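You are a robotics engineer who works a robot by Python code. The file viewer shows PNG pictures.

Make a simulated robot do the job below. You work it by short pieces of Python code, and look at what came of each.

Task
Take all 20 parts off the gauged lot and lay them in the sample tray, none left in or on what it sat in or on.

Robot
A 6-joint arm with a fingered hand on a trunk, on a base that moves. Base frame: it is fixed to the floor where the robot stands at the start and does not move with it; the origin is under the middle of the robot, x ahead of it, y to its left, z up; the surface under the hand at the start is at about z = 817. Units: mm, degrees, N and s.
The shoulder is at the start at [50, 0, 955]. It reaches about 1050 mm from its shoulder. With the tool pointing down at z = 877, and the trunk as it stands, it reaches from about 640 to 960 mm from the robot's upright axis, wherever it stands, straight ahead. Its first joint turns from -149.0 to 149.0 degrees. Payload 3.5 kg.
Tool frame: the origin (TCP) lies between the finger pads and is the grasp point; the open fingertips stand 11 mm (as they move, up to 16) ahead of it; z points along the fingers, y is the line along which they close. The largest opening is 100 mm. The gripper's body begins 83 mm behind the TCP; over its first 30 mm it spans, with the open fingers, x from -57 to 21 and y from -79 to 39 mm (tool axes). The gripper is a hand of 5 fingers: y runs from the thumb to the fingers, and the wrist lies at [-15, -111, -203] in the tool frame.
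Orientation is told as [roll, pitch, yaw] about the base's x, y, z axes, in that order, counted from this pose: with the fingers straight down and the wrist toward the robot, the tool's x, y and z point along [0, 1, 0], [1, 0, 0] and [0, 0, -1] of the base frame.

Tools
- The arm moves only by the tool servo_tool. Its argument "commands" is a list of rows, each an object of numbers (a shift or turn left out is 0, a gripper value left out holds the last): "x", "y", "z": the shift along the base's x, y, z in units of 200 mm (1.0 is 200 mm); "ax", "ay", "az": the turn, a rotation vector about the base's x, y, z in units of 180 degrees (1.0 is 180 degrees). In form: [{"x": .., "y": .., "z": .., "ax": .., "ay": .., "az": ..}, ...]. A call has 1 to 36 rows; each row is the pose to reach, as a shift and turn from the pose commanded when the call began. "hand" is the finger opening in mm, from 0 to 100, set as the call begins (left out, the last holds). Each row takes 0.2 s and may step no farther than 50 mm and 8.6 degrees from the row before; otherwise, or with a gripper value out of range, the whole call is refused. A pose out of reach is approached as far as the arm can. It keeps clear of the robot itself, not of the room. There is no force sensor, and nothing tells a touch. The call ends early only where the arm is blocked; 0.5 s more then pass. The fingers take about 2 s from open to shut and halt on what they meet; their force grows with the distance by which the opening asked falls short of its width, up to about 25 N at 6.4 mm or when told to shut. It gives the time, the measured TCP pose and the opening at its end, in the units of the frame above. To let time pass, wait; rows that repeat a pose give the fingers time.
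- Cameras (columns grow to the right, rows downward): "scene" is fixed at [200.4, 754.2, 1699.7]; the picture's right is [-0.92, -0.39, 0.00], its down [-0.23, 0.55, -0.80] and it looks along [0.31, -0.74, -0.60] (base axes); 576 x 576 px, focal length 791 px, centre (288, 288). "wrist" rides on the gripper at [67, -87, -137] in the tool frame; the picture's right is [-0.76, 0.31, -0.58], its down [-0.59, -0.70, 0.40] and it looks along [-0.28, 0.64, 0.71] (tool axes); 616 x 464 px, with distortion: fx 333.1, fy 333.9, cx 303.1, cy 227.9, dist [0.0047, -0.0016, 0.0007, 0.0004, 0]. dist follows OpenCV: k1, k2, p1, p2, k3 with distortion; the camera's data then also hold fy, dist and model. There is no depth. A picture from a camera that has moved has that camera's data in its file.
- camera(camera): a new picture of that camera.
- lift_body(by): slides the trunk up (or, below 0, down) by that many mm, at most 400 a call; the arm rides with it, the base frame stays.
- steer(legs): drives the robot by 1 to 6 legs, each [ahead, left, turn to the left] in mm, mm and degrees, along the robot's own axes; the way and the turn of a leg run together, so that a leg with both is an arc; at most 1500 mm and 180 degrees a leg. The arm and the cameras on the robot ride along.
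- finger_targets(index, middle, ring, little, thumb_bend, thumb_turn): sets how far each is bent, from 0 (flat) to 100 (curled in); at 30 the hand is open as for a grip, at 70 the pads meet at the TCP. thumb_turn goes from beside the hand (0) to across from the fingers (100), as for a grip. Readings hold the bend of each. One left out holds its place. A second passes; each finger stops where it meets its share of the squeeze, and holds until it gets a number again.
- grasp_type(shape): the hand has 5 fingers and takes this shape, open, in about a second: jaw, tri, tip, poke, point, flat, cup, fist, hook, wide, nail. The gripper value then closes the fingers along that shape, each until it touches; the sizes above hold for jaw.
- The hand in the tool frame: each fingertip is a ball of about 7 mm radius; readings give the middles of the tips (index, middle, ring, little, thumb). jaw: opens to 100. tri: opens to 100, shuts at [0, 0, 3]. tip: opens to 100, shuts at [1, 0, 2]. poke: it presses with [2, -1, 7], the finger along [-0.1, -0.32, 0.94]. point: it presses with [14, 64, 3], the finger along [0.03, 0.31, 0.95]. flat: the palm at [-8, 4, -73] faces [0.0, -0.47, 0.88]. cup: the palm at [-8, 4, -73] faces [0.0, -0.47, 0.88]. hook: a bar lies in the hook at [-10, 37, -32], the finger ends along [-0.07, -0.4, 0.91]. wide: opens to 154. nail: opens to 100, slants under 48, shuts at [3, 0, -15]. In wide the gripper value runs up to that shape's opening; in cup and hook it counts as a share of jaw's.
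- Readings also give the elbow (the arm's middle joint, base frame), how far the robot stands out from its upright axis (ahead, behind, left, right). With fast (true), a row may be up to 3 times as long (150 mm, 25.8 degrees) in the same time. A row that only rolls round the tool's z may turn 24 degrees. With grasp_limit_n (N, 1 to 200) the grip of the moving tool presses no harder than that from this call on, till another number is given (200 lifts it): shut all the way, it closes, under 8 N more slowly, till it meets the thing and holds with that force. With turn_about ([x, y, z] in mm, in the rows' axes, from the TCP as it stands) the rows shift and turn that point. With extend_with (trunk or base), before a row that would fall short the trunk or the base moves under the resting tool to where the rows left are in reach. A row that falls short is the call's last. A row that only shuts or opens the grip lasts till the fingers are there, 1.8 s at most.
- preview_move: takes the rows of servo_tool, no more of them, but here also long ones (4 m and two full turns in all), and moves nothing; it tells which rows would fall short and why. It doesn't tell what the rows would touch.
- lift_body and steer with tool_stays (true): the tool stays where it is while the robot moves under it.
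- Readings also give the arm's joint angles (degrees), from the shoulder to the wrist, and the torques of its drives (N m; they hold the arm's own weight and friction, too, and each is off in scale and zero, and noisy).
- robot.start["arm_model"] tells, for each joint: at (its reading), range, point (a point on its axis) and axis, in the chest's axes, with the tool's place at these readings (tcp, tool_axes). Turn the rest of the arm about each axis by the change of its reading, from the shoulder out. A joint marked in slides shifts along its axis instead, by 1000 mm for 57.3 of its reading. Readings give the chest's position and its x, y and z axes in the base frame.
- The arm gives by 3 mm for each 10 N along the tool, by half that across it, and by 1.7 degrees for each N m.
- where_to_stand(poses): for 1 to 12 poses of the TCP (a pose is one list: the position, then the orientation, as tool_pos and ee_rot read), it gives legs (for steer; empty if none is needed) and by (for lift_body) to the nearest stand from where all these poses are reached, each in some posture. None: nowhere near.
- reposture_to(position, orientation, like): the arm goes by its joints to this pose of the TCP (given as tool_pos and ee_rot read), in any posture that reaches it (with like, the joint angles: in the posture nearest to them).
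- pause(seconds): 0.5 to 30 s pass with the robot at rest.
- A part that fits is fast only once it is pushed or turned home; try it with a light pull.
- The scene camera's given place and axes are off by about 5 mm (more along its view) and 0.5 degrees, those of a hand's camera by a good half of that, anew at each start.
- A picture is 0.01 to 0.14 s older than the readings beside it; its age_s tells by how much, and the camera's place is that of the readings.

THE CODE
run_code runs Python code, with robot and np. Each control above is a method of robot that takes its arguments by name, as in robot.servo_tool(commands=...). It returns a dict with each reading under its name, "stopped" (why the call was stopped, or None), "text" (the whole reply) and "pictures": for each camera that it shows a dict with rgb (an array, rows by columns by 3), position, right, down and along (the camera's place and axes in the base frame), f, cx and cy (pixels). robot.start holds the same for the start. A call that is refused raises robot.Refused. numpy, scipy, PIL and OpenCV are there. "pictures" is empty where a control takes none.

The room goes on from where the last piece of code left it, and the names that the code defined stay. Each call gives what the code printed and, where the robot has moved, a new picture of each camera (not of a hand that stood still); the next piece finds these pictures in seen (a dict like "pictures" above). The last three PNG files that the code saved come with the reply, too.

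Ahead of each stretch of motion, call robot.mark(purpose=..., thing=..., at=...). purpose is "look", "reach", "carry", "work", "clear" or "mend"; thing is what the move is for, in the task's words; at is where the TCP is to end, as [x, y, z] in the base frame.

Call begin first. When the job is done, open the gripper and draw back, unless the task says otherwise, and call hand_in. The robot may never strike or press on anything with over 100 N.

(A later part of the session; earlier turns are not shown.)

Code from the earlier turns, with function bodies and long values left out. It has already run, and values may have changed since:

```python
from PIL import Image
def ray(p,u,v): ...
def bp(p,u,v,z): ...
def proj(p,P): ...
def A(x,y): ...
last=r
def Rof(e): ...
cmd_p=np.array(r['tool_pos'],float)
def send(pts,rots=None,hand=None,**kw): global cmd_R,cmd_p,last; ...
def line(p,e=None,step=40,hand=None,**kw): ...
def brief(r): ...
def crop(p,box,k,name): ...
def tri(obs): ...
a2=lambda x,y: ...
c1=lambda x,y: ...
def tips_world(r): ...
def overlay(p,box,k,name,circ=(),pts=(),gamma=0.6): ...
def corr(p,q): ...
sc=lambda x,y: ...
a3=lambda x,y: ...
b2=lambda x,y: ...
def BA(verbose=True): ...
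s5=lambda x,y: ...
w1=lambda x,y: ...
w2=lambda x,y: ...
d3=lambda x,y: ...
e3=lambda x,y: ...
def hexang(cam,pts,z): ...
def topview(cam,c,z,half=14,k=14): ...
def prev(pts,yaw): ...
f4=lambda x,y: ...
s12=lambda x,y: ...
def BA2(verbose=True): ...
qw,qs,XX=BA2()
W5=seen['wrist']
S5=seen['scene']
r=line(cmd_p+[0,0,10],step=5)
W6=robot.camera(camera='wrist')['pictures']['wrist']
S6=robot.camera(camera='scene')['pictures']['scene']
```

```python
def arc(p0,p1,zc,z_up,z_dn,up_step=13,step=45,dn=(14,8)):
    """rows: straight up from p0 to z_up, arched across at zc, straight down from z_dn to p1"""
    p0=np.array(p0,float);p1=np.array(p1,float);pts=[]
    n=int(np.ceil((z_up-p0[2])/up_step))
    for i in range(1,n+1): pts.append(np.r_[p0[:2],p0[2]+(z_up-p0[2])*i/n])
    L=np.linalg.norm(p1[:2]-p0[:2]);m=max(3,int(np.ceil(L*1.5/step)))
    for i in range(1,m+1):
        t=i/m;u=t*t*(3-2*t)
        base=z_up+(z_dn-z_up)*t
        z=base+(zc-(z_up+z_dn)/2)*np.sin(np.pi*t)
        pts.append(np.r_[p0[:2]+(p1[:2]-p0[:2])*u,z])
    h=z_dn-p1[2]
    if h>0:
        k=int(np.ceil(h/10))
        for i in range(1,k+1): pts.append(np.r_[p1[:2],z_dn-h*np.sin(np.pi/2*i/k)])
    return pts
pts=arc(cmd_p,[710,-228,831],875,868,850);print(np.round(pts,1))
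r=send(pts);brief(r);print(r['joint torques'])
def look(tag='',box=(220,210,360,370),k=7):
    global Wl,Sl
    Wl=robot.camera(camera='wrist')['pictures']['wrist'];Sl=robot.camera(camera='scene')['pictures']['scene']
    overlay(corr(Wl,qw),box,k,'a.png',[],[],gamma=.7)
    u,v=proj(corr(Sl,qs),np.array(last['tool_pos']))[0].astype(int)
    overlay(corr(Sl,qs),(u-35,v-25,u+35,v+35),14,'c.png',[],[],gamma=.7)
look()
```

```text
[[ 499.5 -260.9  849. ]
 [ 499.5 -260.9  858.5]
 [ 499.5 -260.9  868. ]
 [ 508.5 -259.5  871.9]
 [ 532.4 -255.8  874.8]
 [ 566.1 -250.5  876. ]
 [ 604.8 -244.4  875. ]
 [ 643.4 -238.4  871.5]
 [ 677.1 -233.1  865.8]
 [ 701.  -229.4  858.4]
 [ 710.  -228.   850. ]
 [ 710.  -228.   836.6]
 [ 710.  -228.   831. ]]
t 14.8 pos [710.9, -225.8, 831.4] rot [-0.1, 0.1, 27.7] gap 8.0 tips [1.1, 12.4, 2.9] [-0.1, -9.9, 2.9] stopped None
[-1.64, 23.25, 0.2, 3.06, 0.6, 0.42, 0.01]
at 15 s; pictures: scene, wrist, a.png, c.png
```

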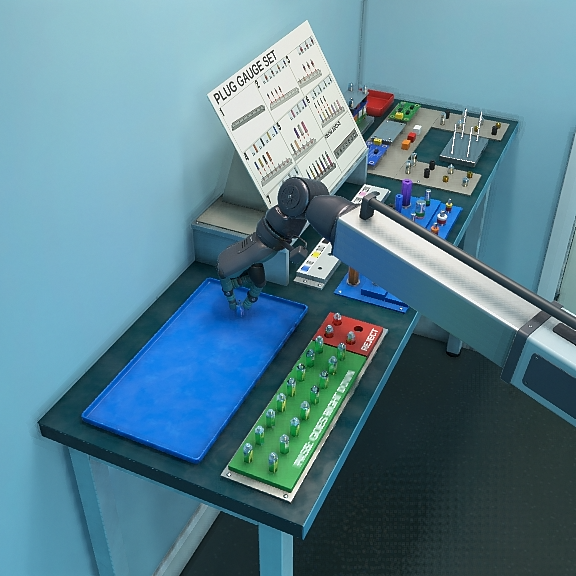

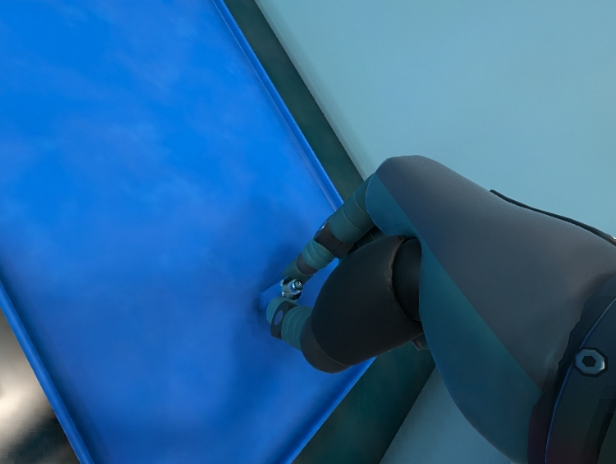

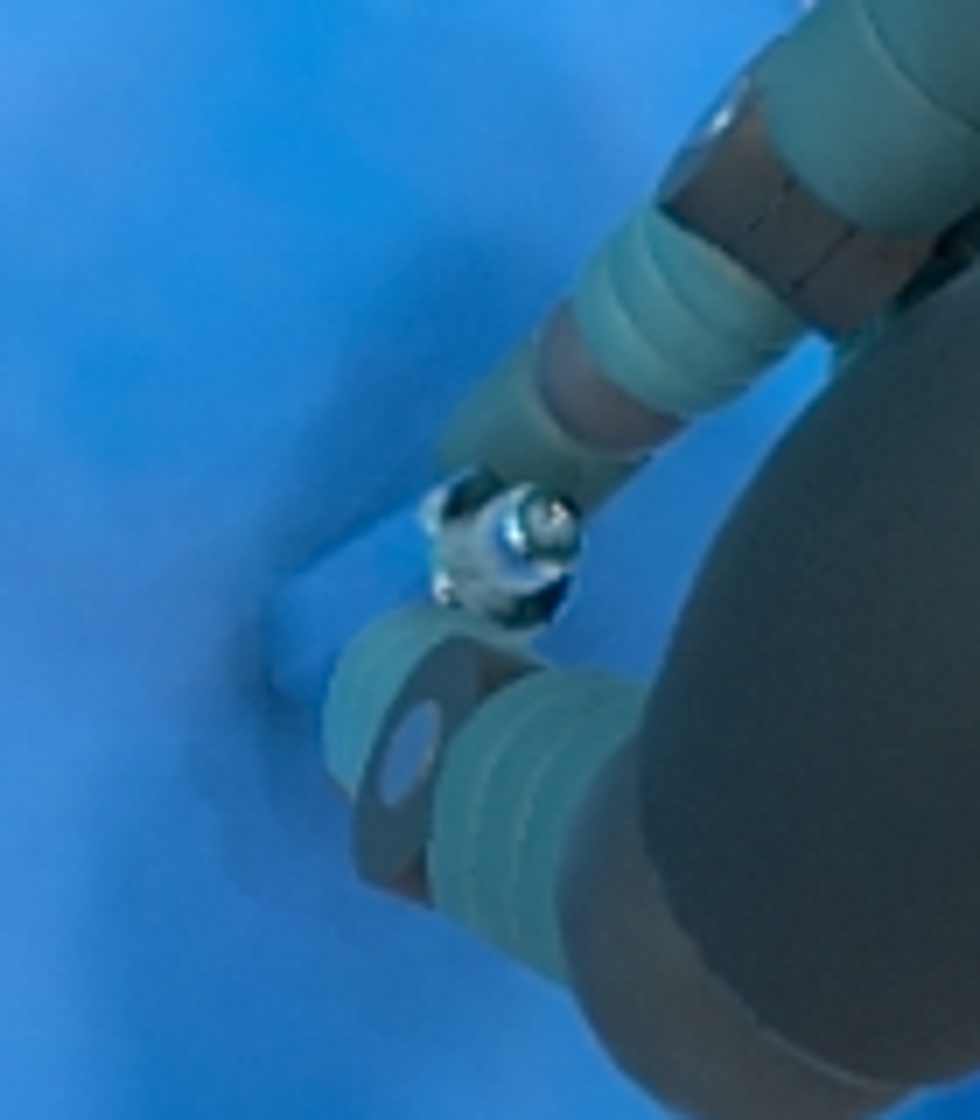

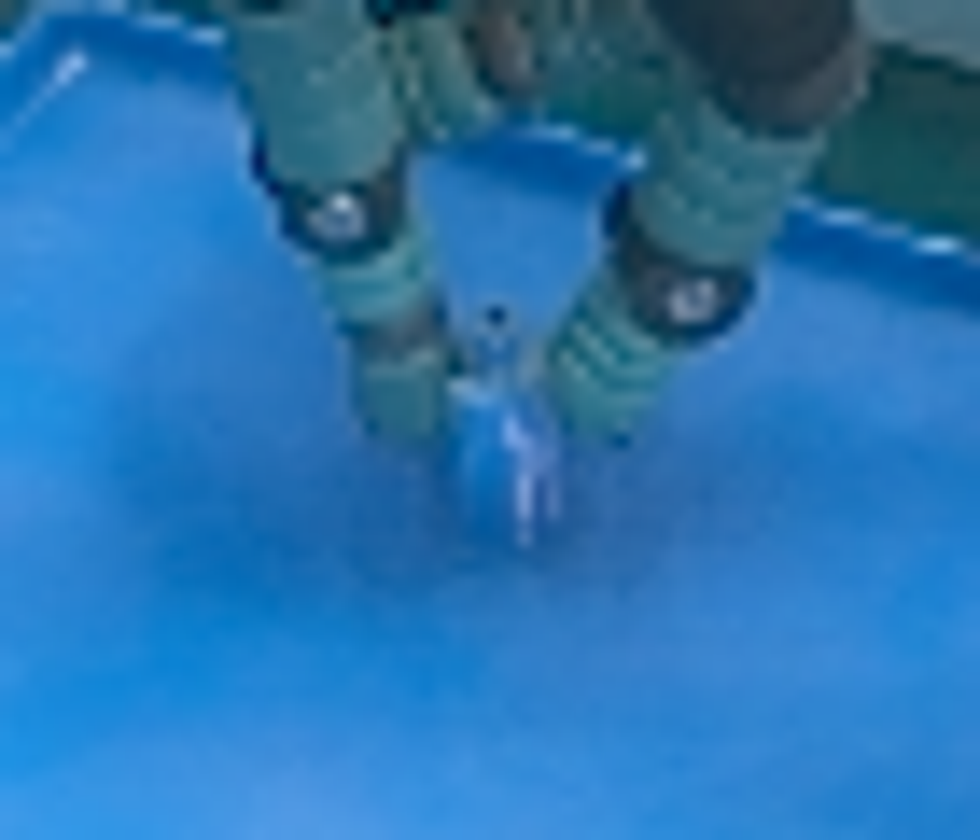

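```python
r=send([[710,-228,829]]);brief(r);print(r['joint torques'])
robot.mark(purpose="clear",thing="first part in the sample tray",at=[710,-228,855])
r=send([cmd_p],hand=27);brief(r);print(r['joint torques'])
look()
```

```text
t 15.4 pos [711.2, -228.2, 829.9] rot [-0.1, 0.1, 27.7] gap 8.6 tips [1.6, 14.3, 3.5] [1.3, -8.3, 1.9] stopped None
[-1.24, 22.68, 0.34, 2.7, 0.64, 0.37, -0.04]
t 17.1 pos [711.2, -228.2, 830.0] rot [-0.1, 0.1, 27.7] gap 26.3 tips [-0.4, 21.5, 3.9] [0.1, -22.0, 3.5] stopped None
[-1.28, 22.78, 0.1, 3.58, 0.62, 0.32, -0.06]
at 17 s; pictures: scene, wrist, a.png, c.png
```

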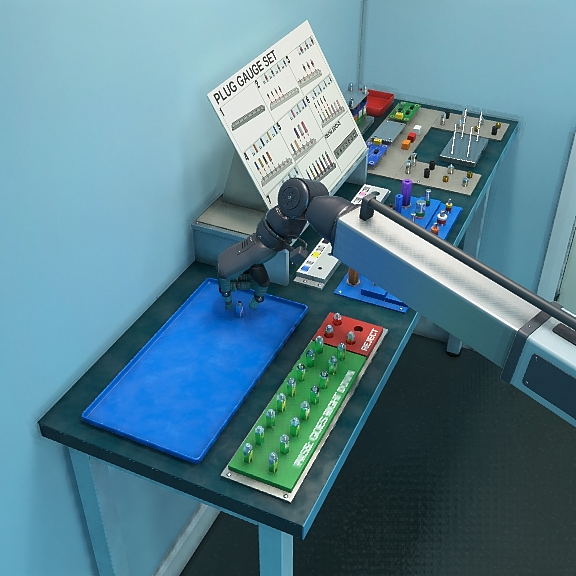

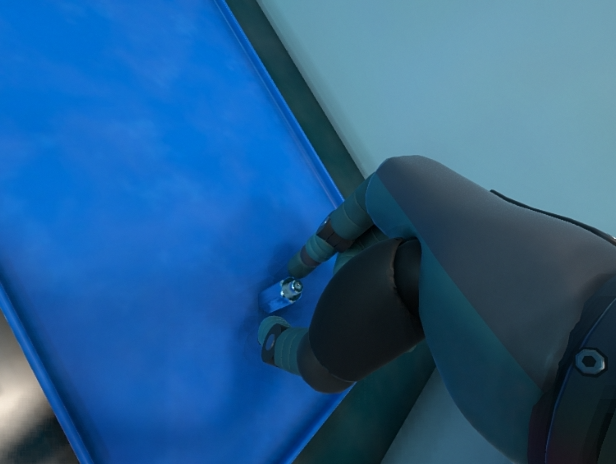

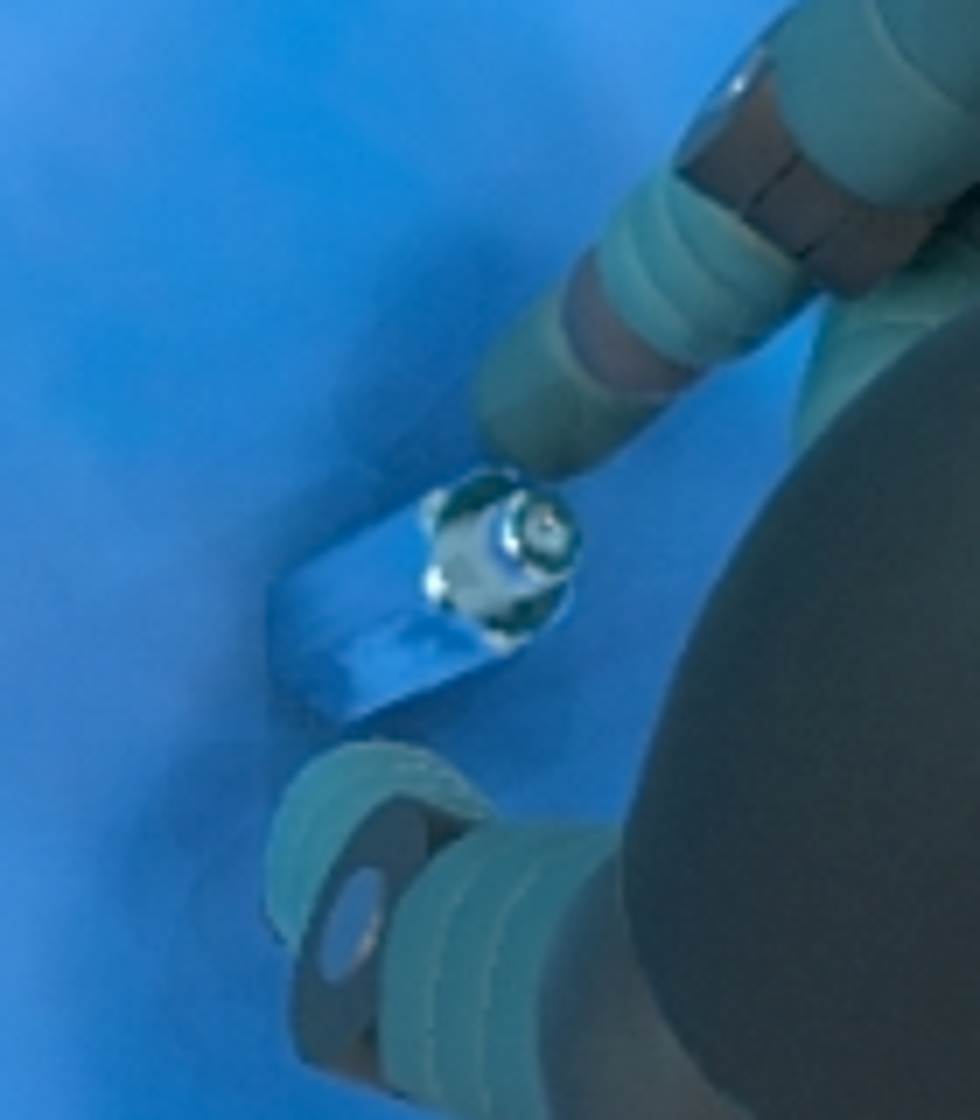

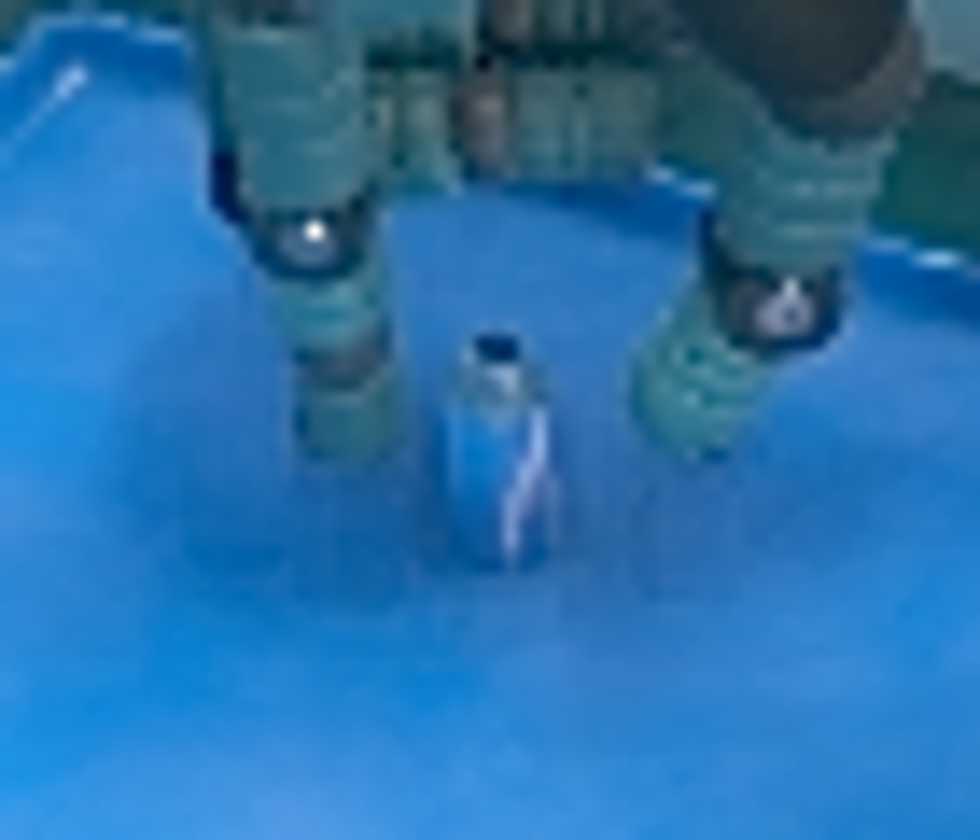

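```python
def approach(name,P,z_up=850,z_dn=None,zc=None):
    P=np.array(P,float)
    z_dn=z_dn or P[2]+23; zc=zc or max(z_dn+8,866)
    robot.mark(purpose="reach",thing=name,at=[float(v) for v in P.round(1)])
    r=send(arc(cmd_p,P-[0,0,.6],zc,z_up,z_dn,up_step=11));brief(r)
    return r
def pinch(P):
    e=np.array(P)-np.array(last['tool_pos'])
    print('err',e.round(1))
    r=send([cmd_p],hand=0,grasp_limit_n=10);brief(r)
    return r
P=XX['Rfo']+[0,0,1.9]
approach("second part on the red field of the gauged lot",P)
look()
```

```text
t 19.7 pos [540.9, -261.4, 830.1] rot [-0.1, 0.1, 27.6] gap 26.5 tips [-0.4, 21.5, 3.9] [0.2, -21.0, 1.7] stopped None
at 20 s; pictures: scene, wrist, a.png, c.png
```

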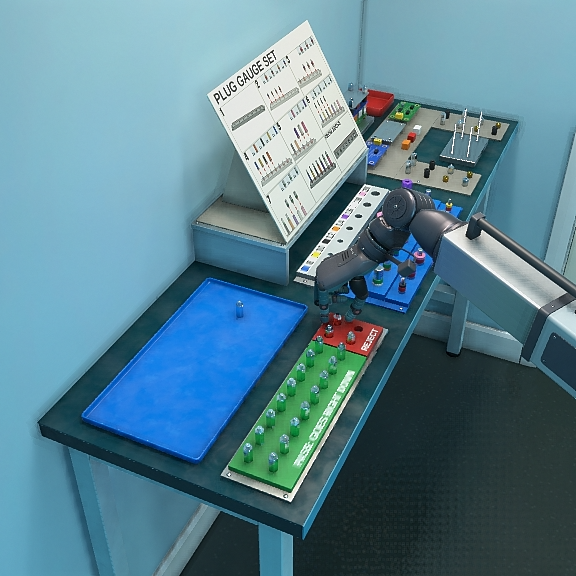

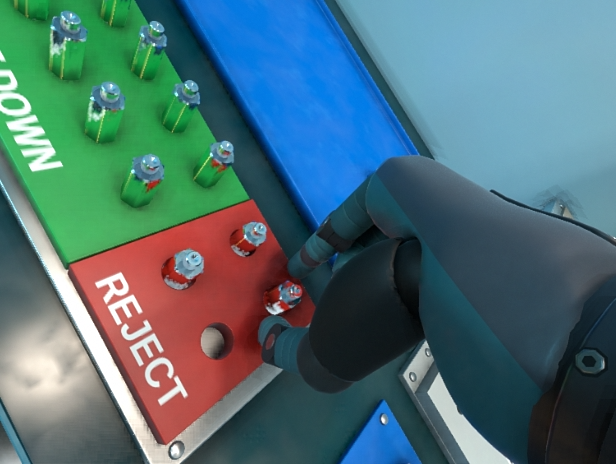

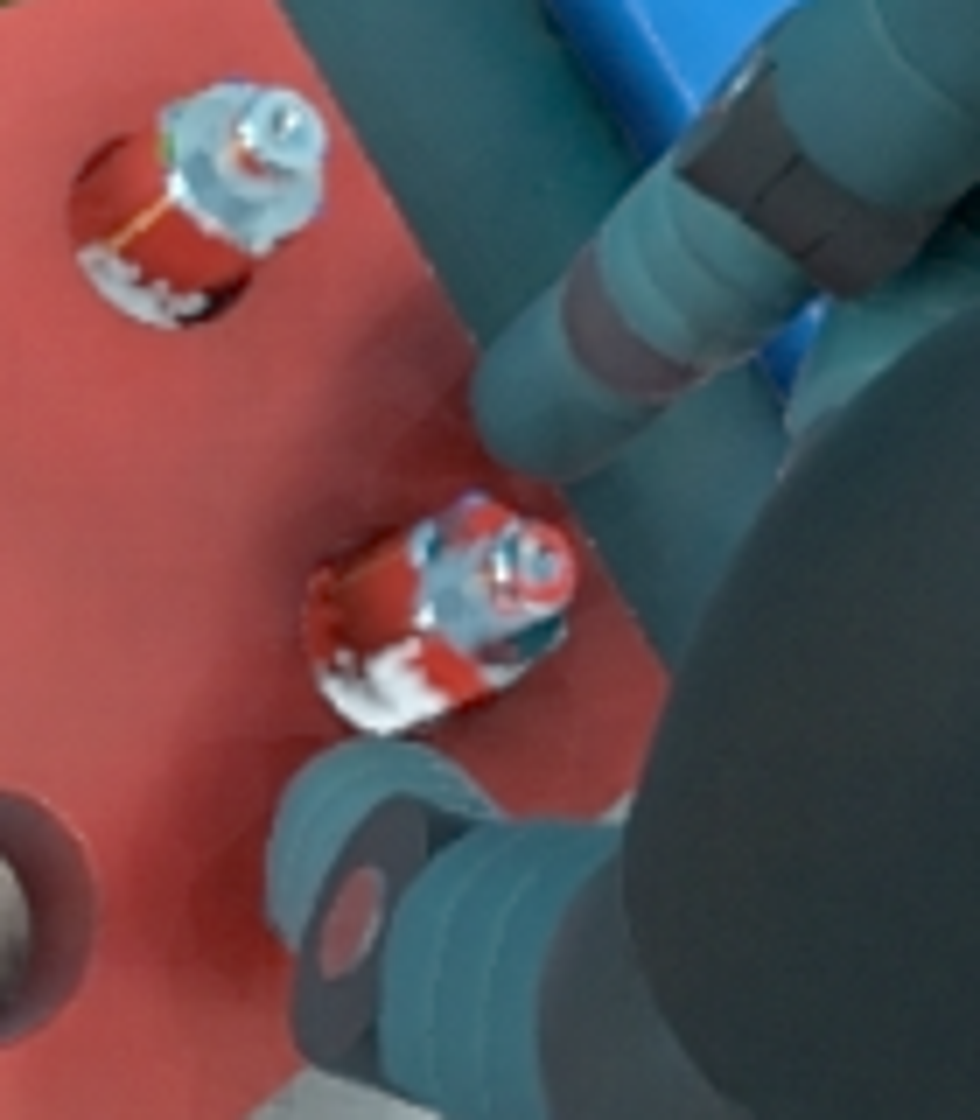

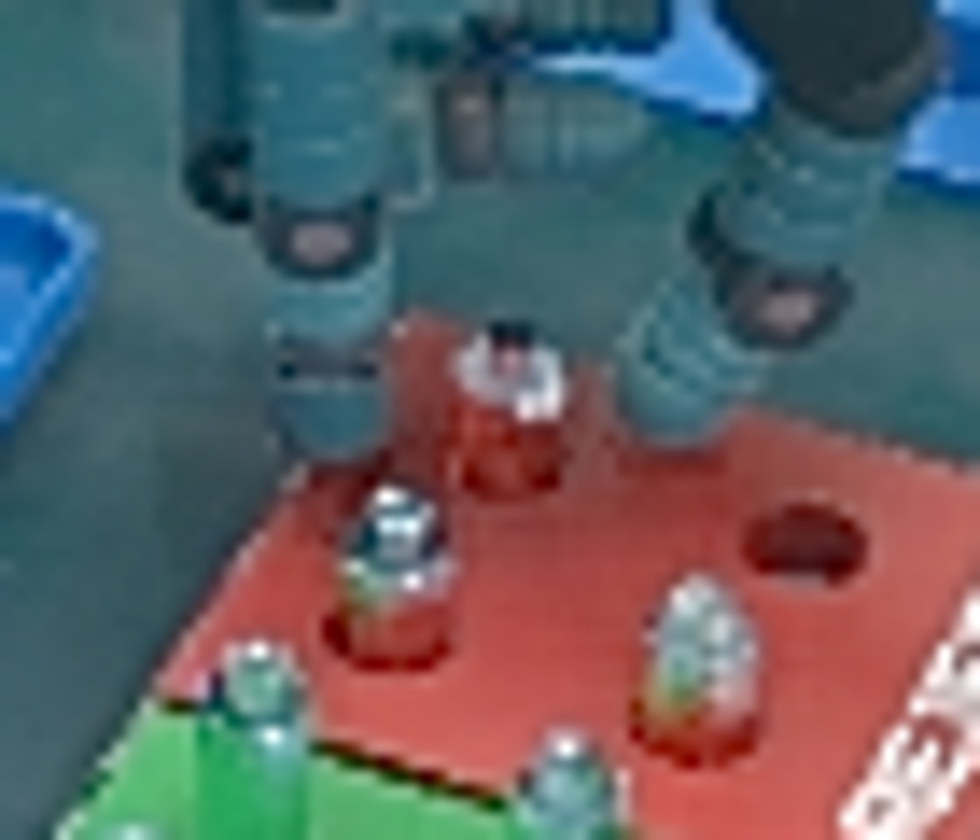

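```python
u28=np.array([np.cos(np.radians(28)),np.sin(np.radians(28)),0])
q=cmd_p-2.6*u28
r=send([q,q],hand=0,grasp_limit_n=10);brief(r)
look()
```

```text
t 20.5 pos [537.3, -263.9, 830.2] rot [-0.1, 0.2, 27.7] gap 24.0 tips [1.3, 15.8, 3.5] [-0.1, -16.4, 3.4] stopped None
at 21 s; pictures: scene, wrist, a.png, c.png
```

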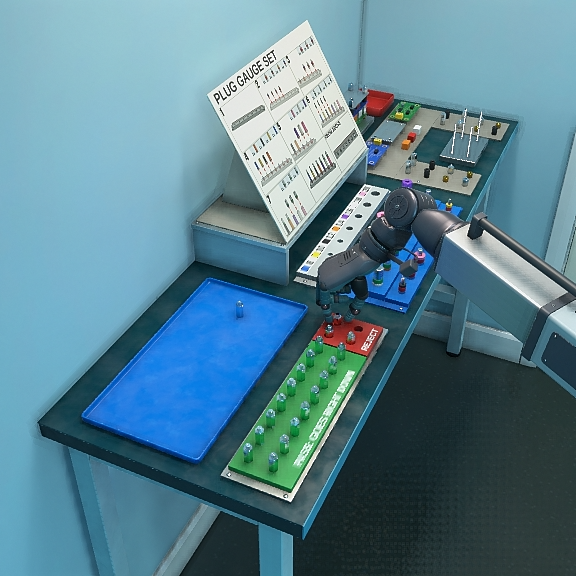

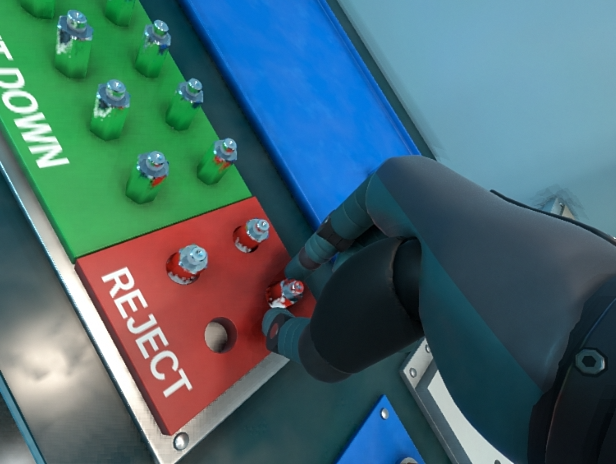

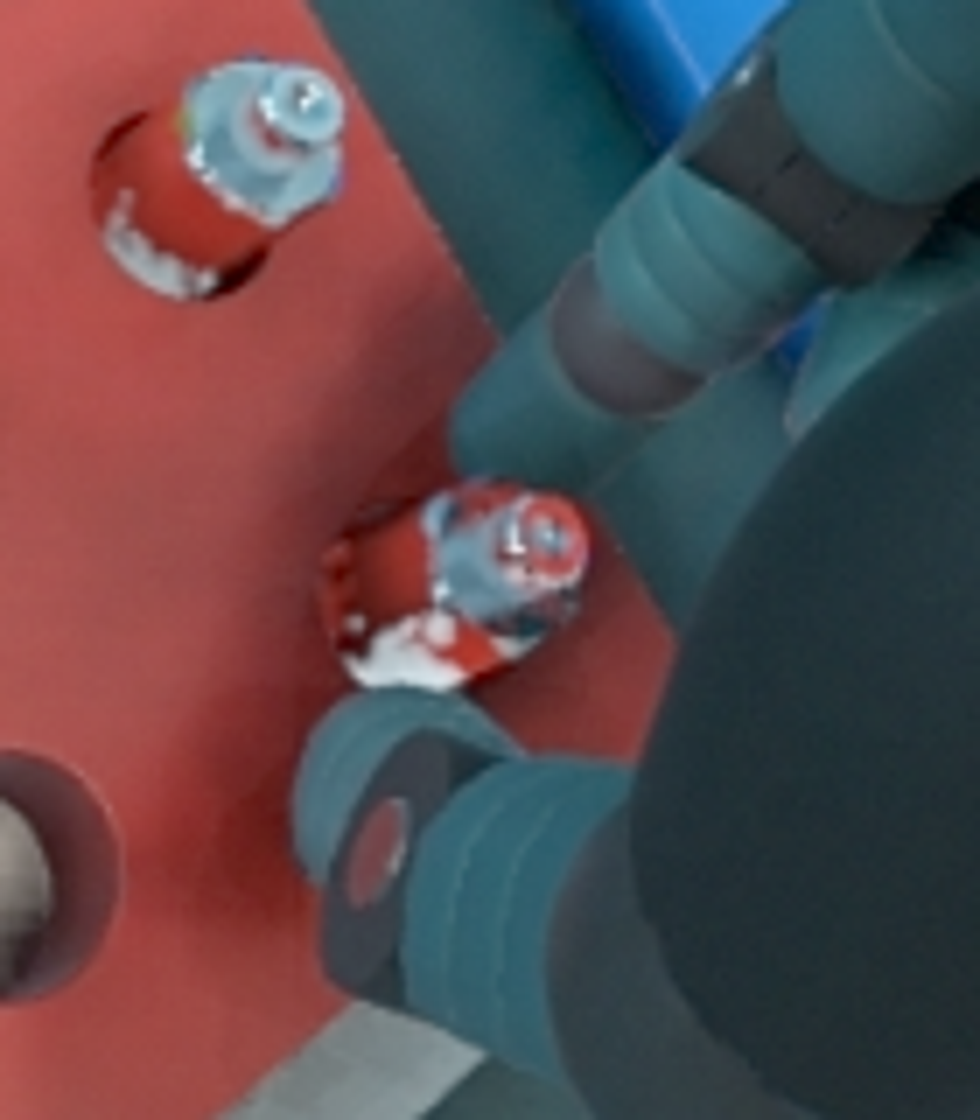

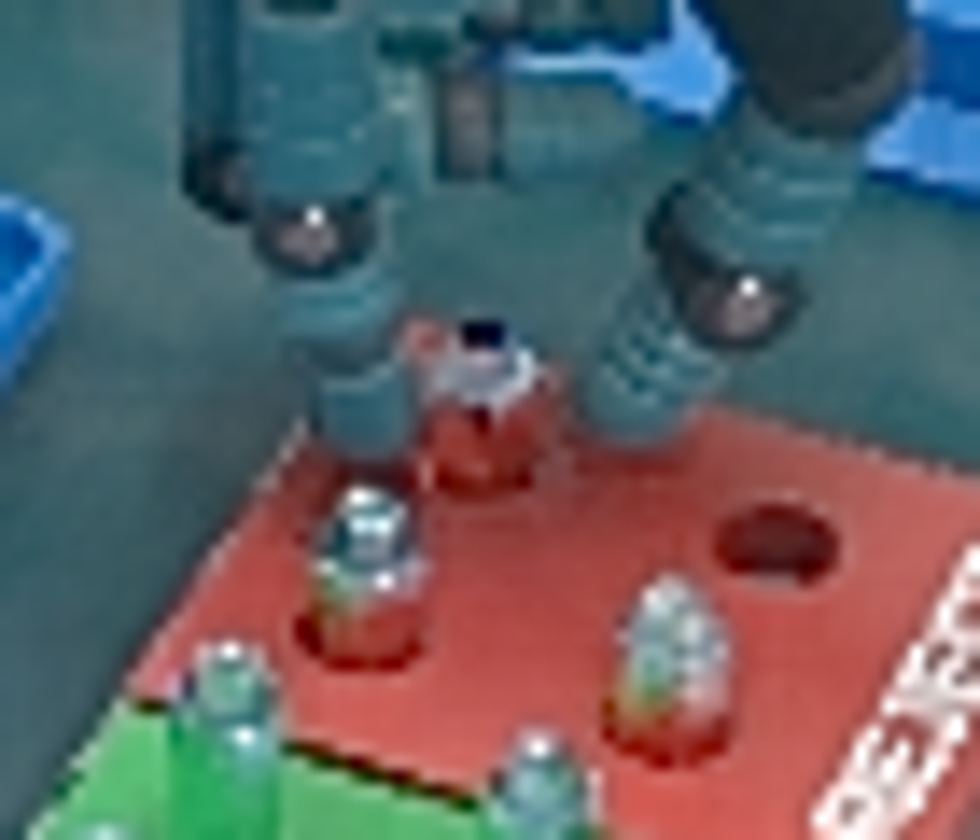

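```python
def held(r):
    t=np.array(r['fingertips']);d=t[0,1]-t[4,1]
    return 18.5<d<28
r=send([cmd_p],hand=0,grasp_limit_n=10);brief(r)
look();Image.open('a.png').save('b.png')
zp=last['tool_pos'][2]
def carry(name,slot,z_rel,z_up,z_dn=850,zc=None):
    P=np.r_[slot,z_rel]
    robot.mark(purpose="carry",thing=name+" to the sample tray",at=[float(v) for v in P.round(1)])
    r=send(arc(cmd_p,P-[0,0,.7],zc or z_up+6,z_up,z_dn,up_step=10));brief(r)
    return r
if held(r):
    carry("second part",[655,-226],zp-1.4,868)
    look()
```

```text
t 21.9 pos [537.0, -263.9, 830.3] rot [-0.1, 0.2, 27.7] gap 7.7 tips [0.3, 13.7, 2.9] [-0.9, -8.5, 3.3] stopped None
t 24.6 pos [656.9, -224.8, 828.9] rot [-0.1, 0.1, 27.7] gap 7.7 tips [0.3, 13.7, 2.9] [-1.0, -10.4, 2.8] stopped None
at 25 s; pictures: scene, wrist, b.png, a.png, c.png
```

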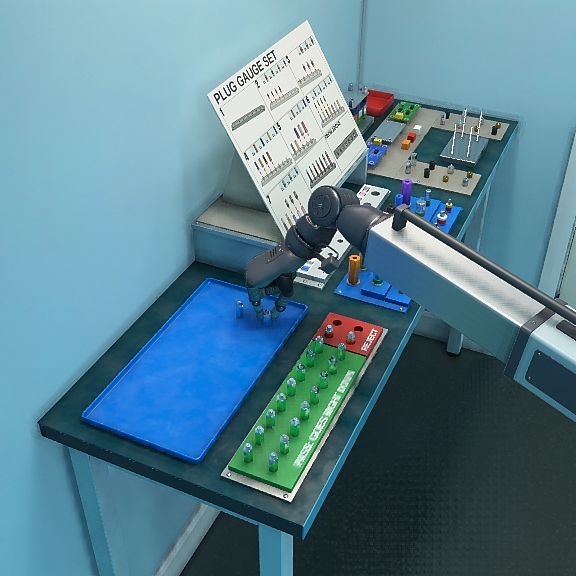

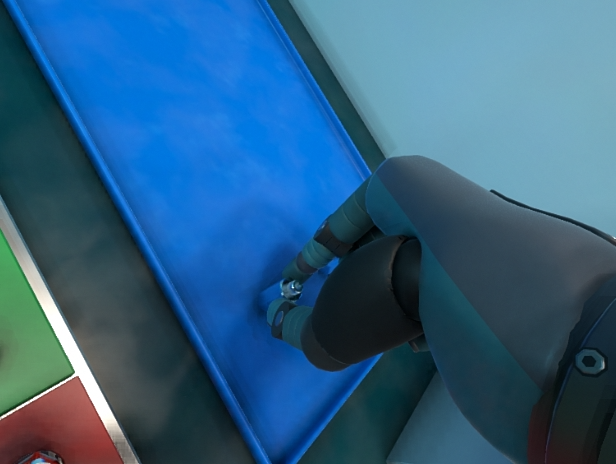

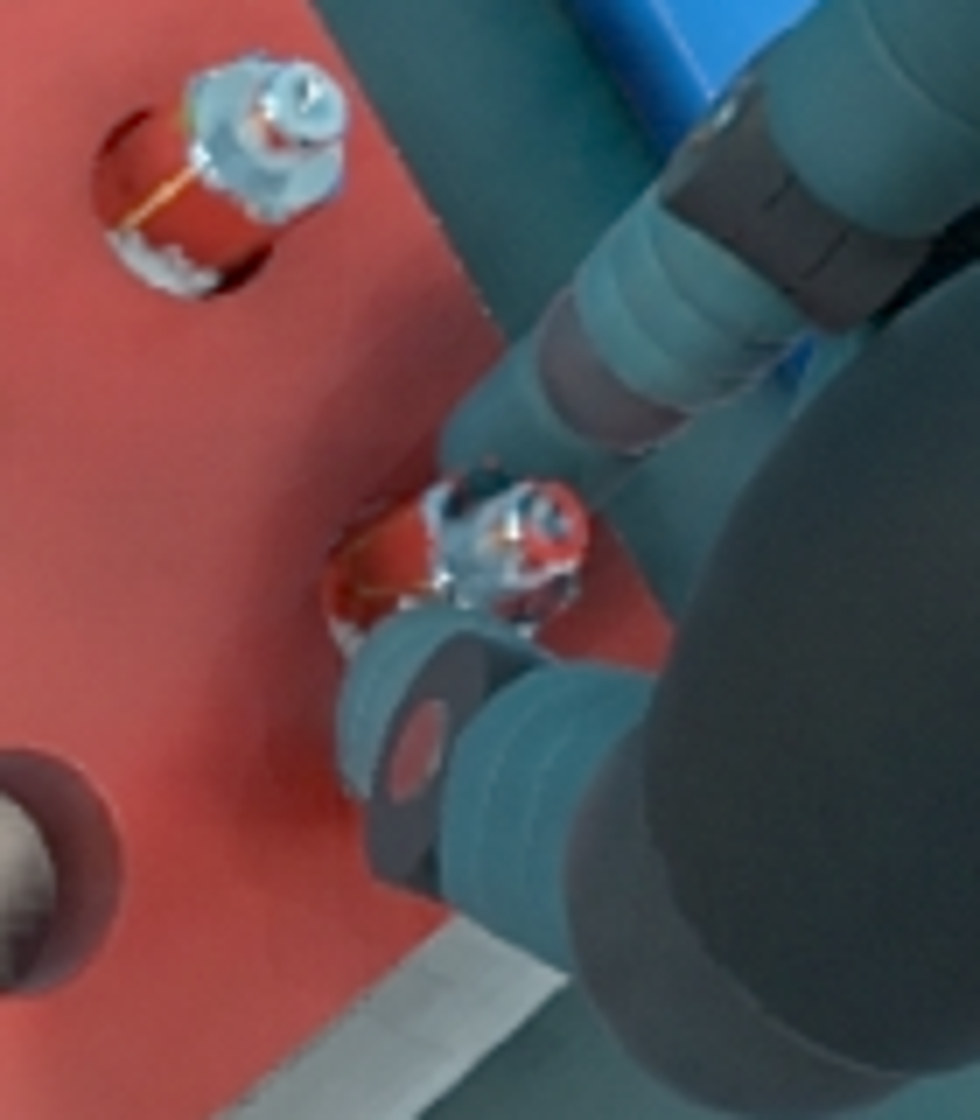

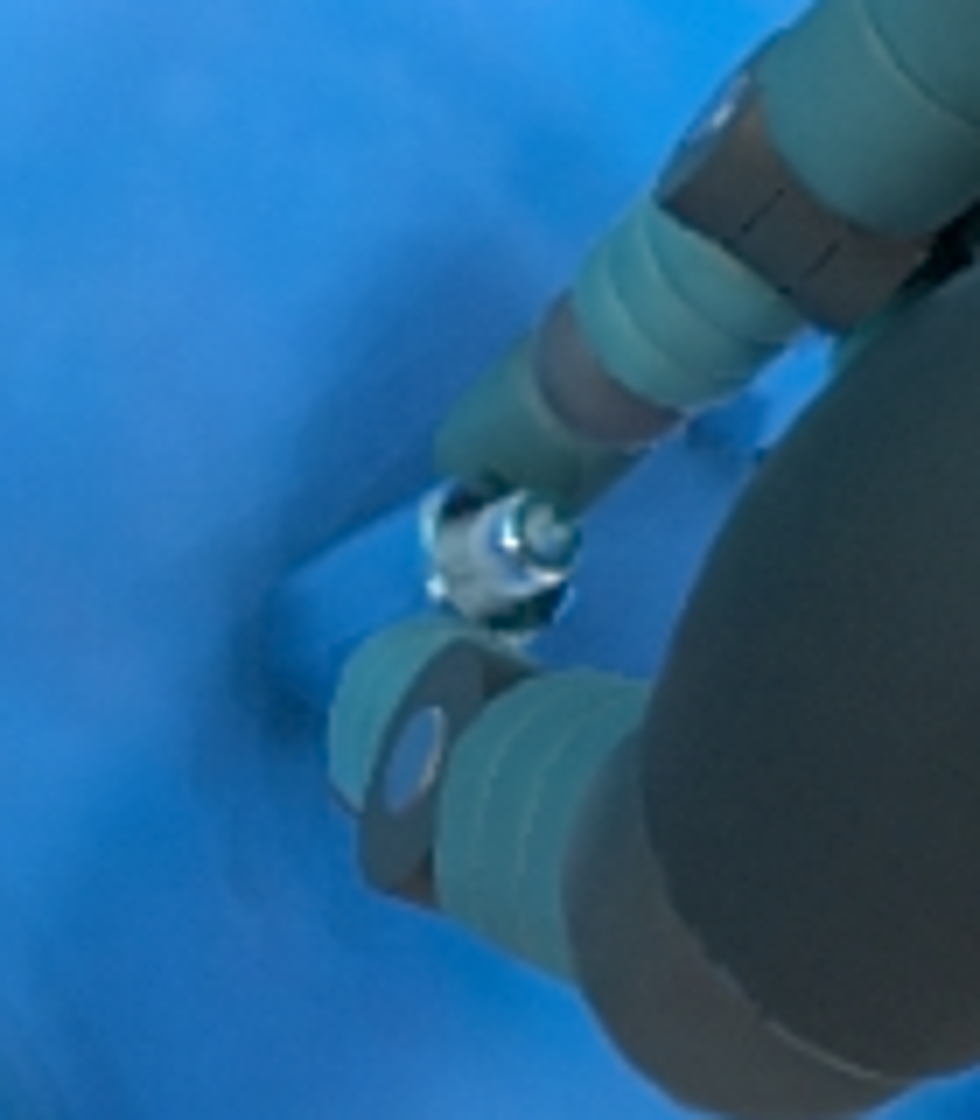

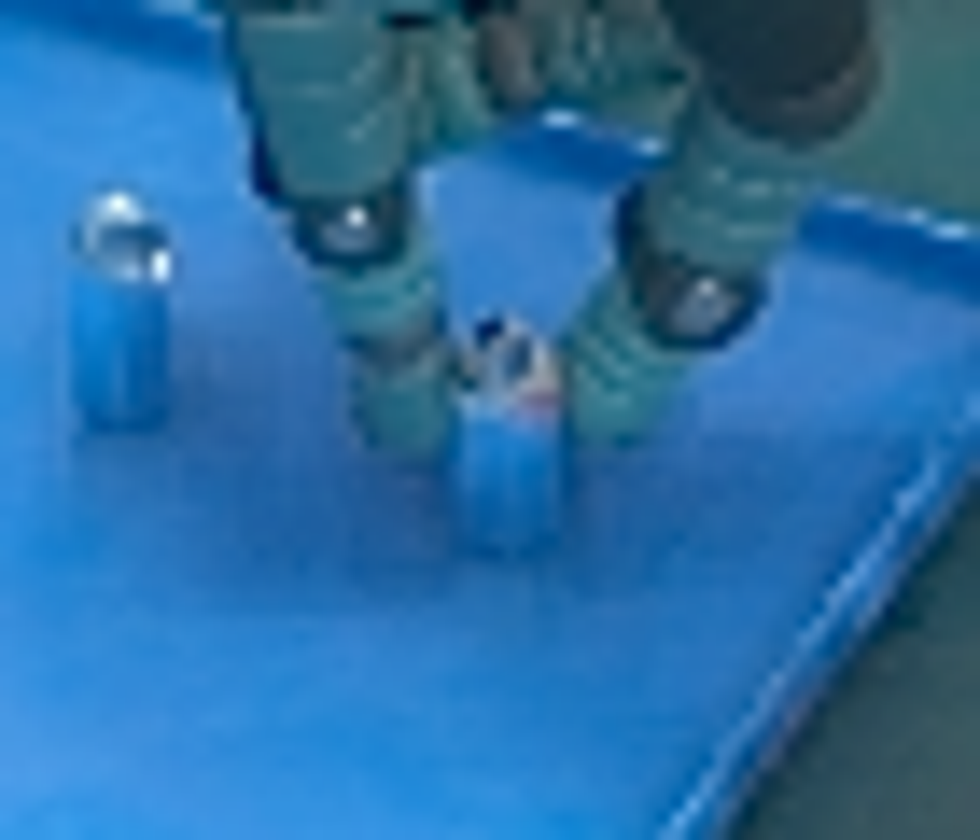

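```python
def release(name):
    robot.mark(purpose="clear",thing=name+" in the sample tray",at=[float(v) for v in np.r_[cmd_p[:2],850].round(1)])
    r=send([cmd_p],hand=27);brief(r);return r
def snap():
    return robot.camera(camera='wrist')['pictures']['wrist']
def tile(ps,name='a.png',box=(235,235,345,345),k=4,cols=3):
    T=[np.array(Image.fromarray((255*(p['rgb']/255.)**.7).astype(np.uint8)).crop(box).resize(((box[2]-box[0])*k,(box[3]-box[1])*k),Image.BICUBIC)) for p in ps]
    while len(T)%cols: T.append(T[0]*0)
    Image.fromarray(np.vstack([np.hstack(T[i:i+cols]) for i in range(0,len(T),cols)])).save(name)
shots=[]
release("second part");shots.append(snap())
P=XX['Rni']+[0,0,1.9]-2.3*u28
approach("third part on the red field of the gauged lot",P);shots.append(snap())
r=pinch(P);shots.append(snap());zp=r['tool_pos'][2]
if held(r):
    carry("third part",[711,-195],zp-1.4,872);shots.append(snap())
tile(shots,cols=2,k=5)
```

```text
t 26.3 pos [656.9, -225.0, 828.6] rot [-0.1, 0.1, 27.7] gap 24.7 tips [0.2, 19.6, 3.8] [0.0, -20.4, 2.7] stopped None
t 28.9 pos [498.3, -226.2, 829.9] rot [-0.1, 0.1, 27.6] gap 24.8 tips [0.2, 19.6, 3.8] [0.0, -20.4, 2.7] stopped None
err [ 0.4  1.5 -0.1]
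t 30.8 pos [498.1, -225.8, 829.6] rot [-0.1, 0.1, 27.7] gap 14.5 tips [0.8, 12.3, 2.6] [0.0, -9.6, 1.8] stopped None
t 34.4 pos [712.4, -195.1, 828.3] rot [-0.1, 0.1, 27.7] gap 14.5 tips [0.8, 12.3, 2.6] [0.0, -9.6, 1.8] stopped None
at 34 s; pictures: scene, wrist, a.png
```

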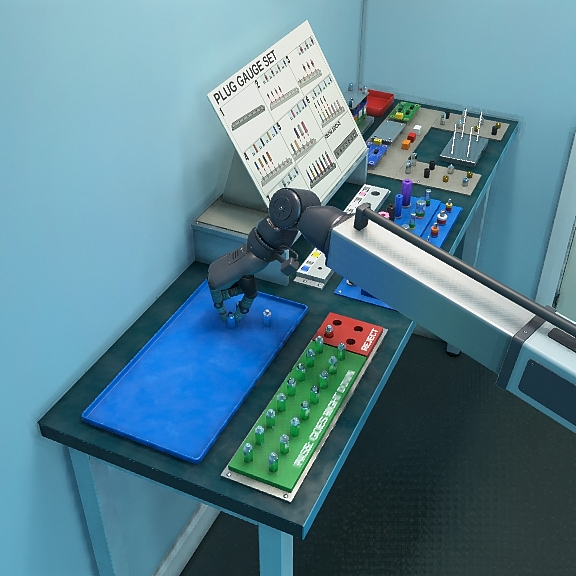

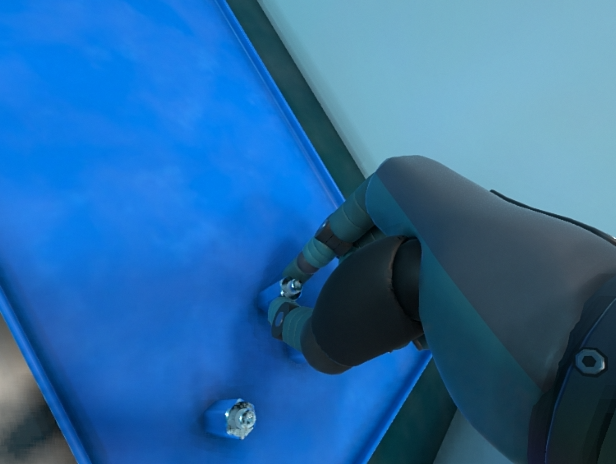

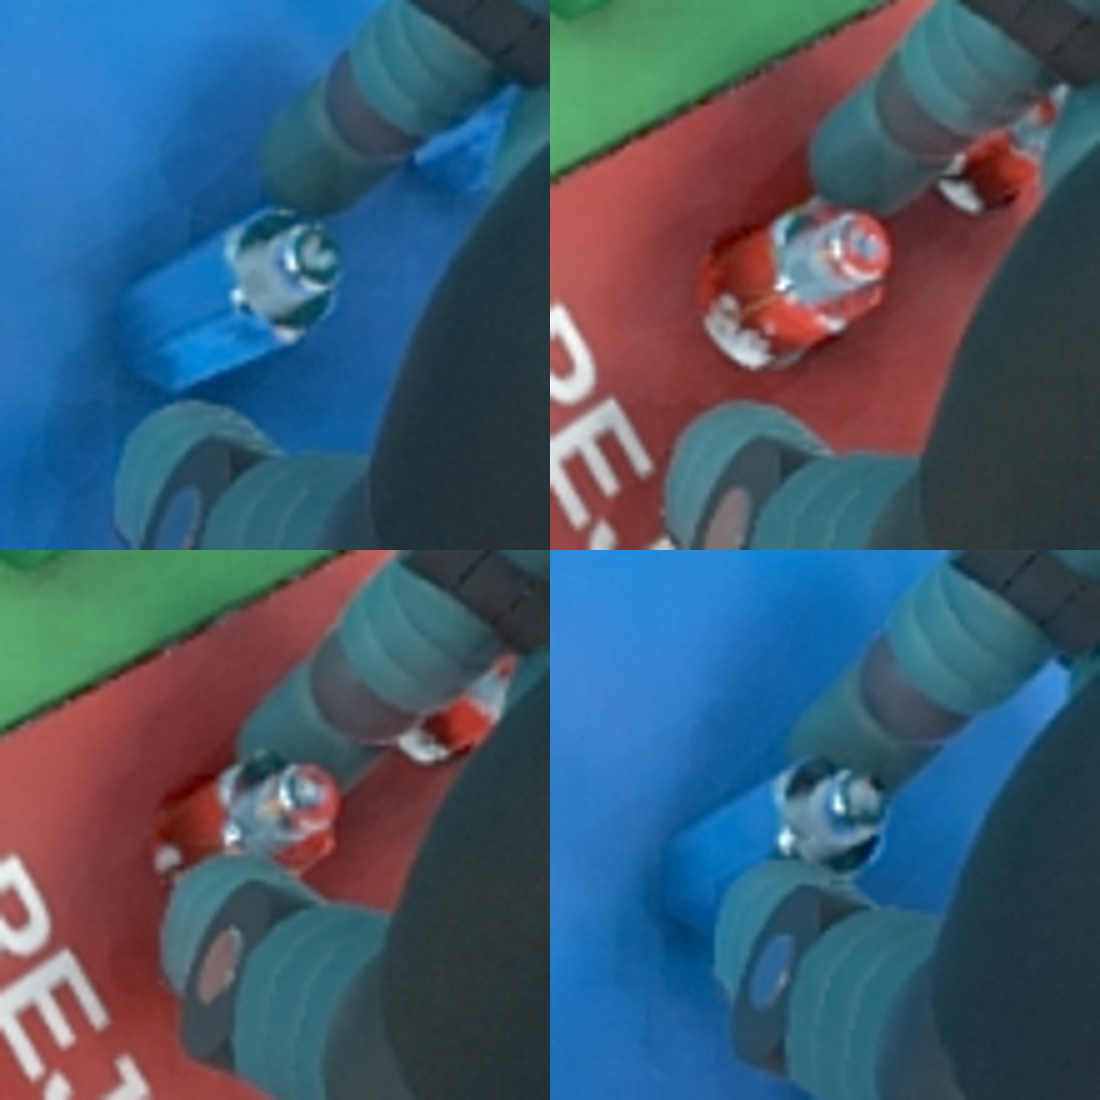

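```python
def release(name):
    robot.mark(purpose="clear",thing=name+" in the sample tray",at=[float(v) for v in np.r_[cmd_p[:2],850].round(1)])
    r=send([cmd_p],hand=29);brief(r);return r
shots=[]
release("third part");shots.append(snap())
P=XX['Rfi']+[0,0,1.9]-1.8*u28
approach("fourth part on the red field of the gauged lot",P);shots.append(snap())
r=pinch(P);shots.append(snap());zp=r['tool_pos'][2]
if held(r):
    r=carry("fourth part",[656,-193],zp-1.4,872);shots.append(snap())
    if held(r):
        release("fourth part");shots.append(snap())
        P=XX['Gn8']+[0,0,-1.0]-1.8*u28
        approach("fifth part, on the green field of the gauged lot",P,z_dn=863,zc=874);shots.append(snap())
tile(shots,cols=3,k=4)
```

```text
t 35.9 pos [712.4, -195.1, 828.3] rot [-0.1, 0.1, 27.7] gap 28.2 tips [-0.4, 22.2, 4.0] [-0.3, -22.9, 3.2] stopped None
t 38.8 pos [539.5, -225.2, 831.0] rot [-0.1, 0.1, 27.6] gap 25.5 tips [-0.4, 22.2, 4.0] [-0.3, -22.9, 3.2] stopped None
err [-0.4 -0.6 -1.2]
t 40.7 pos [538.8, -225.1, 829.3] rot [-0.1, 0.1, 27.7] gap 16.0 tips [0.8, 12.3, 2.8] [-0.1, -9.6, 2.5] stopped None
t 43.6 pos [655.8, -194.6, 828.3] rot [0.0, 0.1, 27.6] gap 11.1 tips [0.8, 12.3, 2.8] [0.3, -9.4, 3.4] stopped None
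t 45.3 pos [655.9, -194.6, 828.1] rot [-0.1, 0.1, 27.7] gap 26.8 tips [-0.1, 20.6, 4.4] [-0.3, -22.0, 3.2] stopped None
t 48.1 pos [502.6, -181.3, 839.0] rot [0.0, 0.1, 27.7] gap 26.7 tips [-0.1, 20.6, 4.4] [-0.3, -22.0, 3.2] stopped None
at 48 s; pictures: scene, wrist, a.png
```

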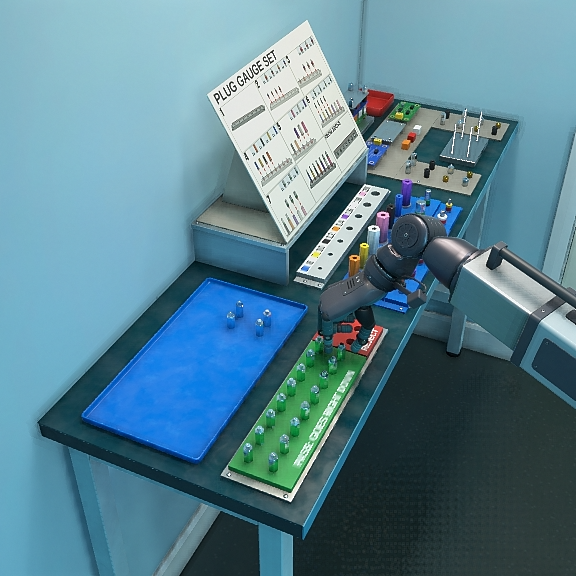

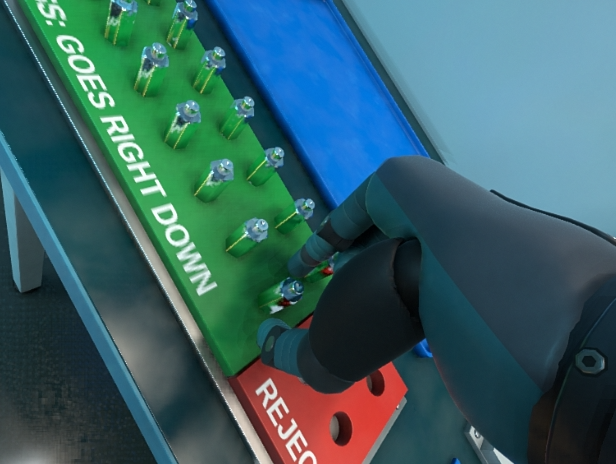

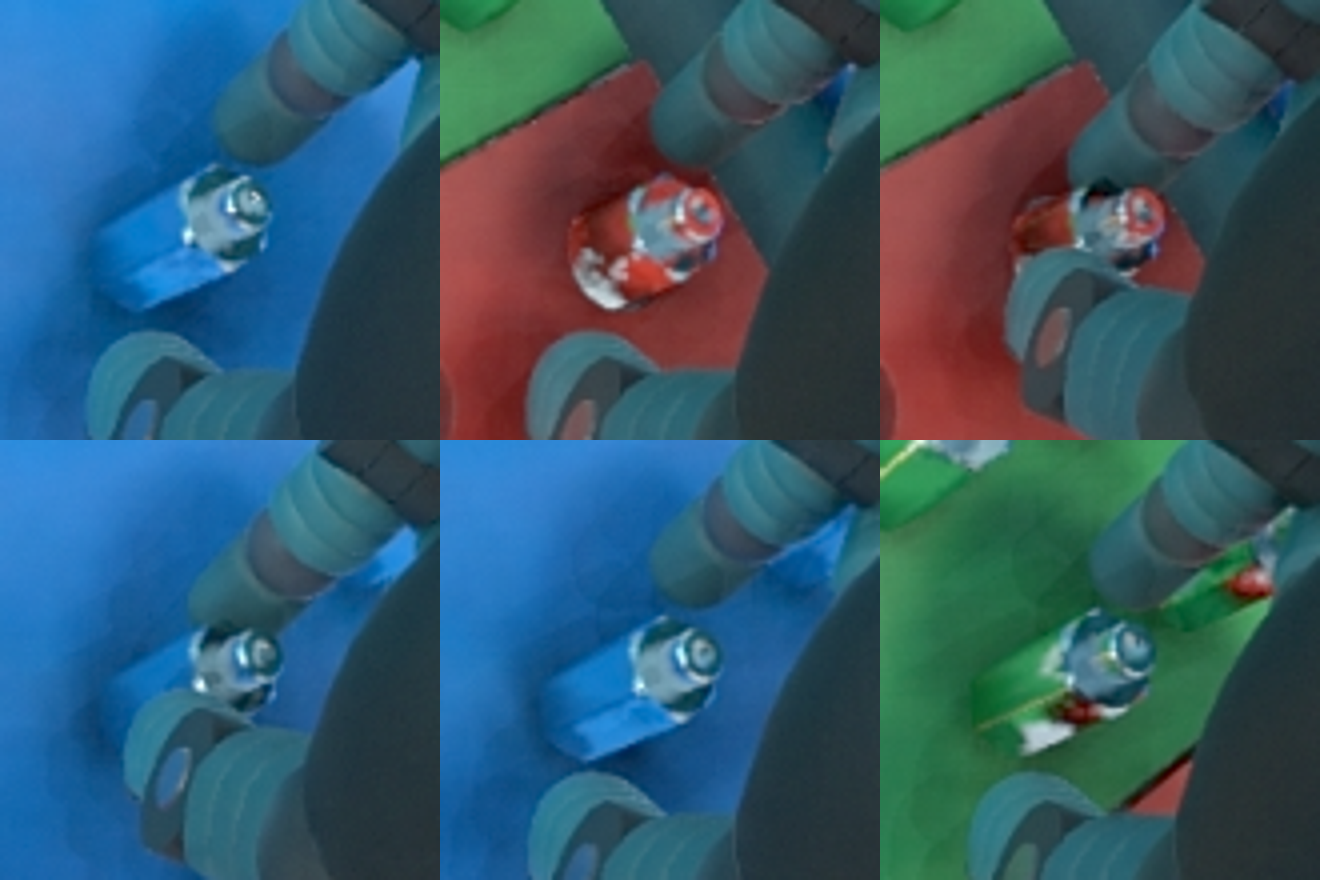

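```python
Wg=seen['wrist']
shots=[]
r=pinch(P);shots.append(snap());zp=r['tool_pos'][2]
robot.mark(purpose="carry",thing="fifth part to the sample tray",at=[712,-162,826])
r=line(cmd_p+[0,0,20],step=7);brief(r);print(r['joint torques'])
look();tile(shots,'b.png',cols=1,k=6)
```

```text
err [-2.   0.3 -1.9]
t 50.0 pos [503.3, -180.6, 837.8] rot [-0.1, 0.1, 27.7] gap 18.0 tips [1.9, 12.4, 2.6] [-0.1, -10.6, 1.7] stopped None
t 51.1 pos [501.7, -179.0, 858.3] rot [-0.1, 0.1, 27.7] gap 7.4 tips [1.2, 11.7, 3.6] [-0.1, -10.5, 2.6] stopped None
[-1.04, 17.19, 0.03, 5.51, 0.72, 0.4, 0.0]
at 51 s; pictures: scene, wrist, a.png, c.png, b.png
```

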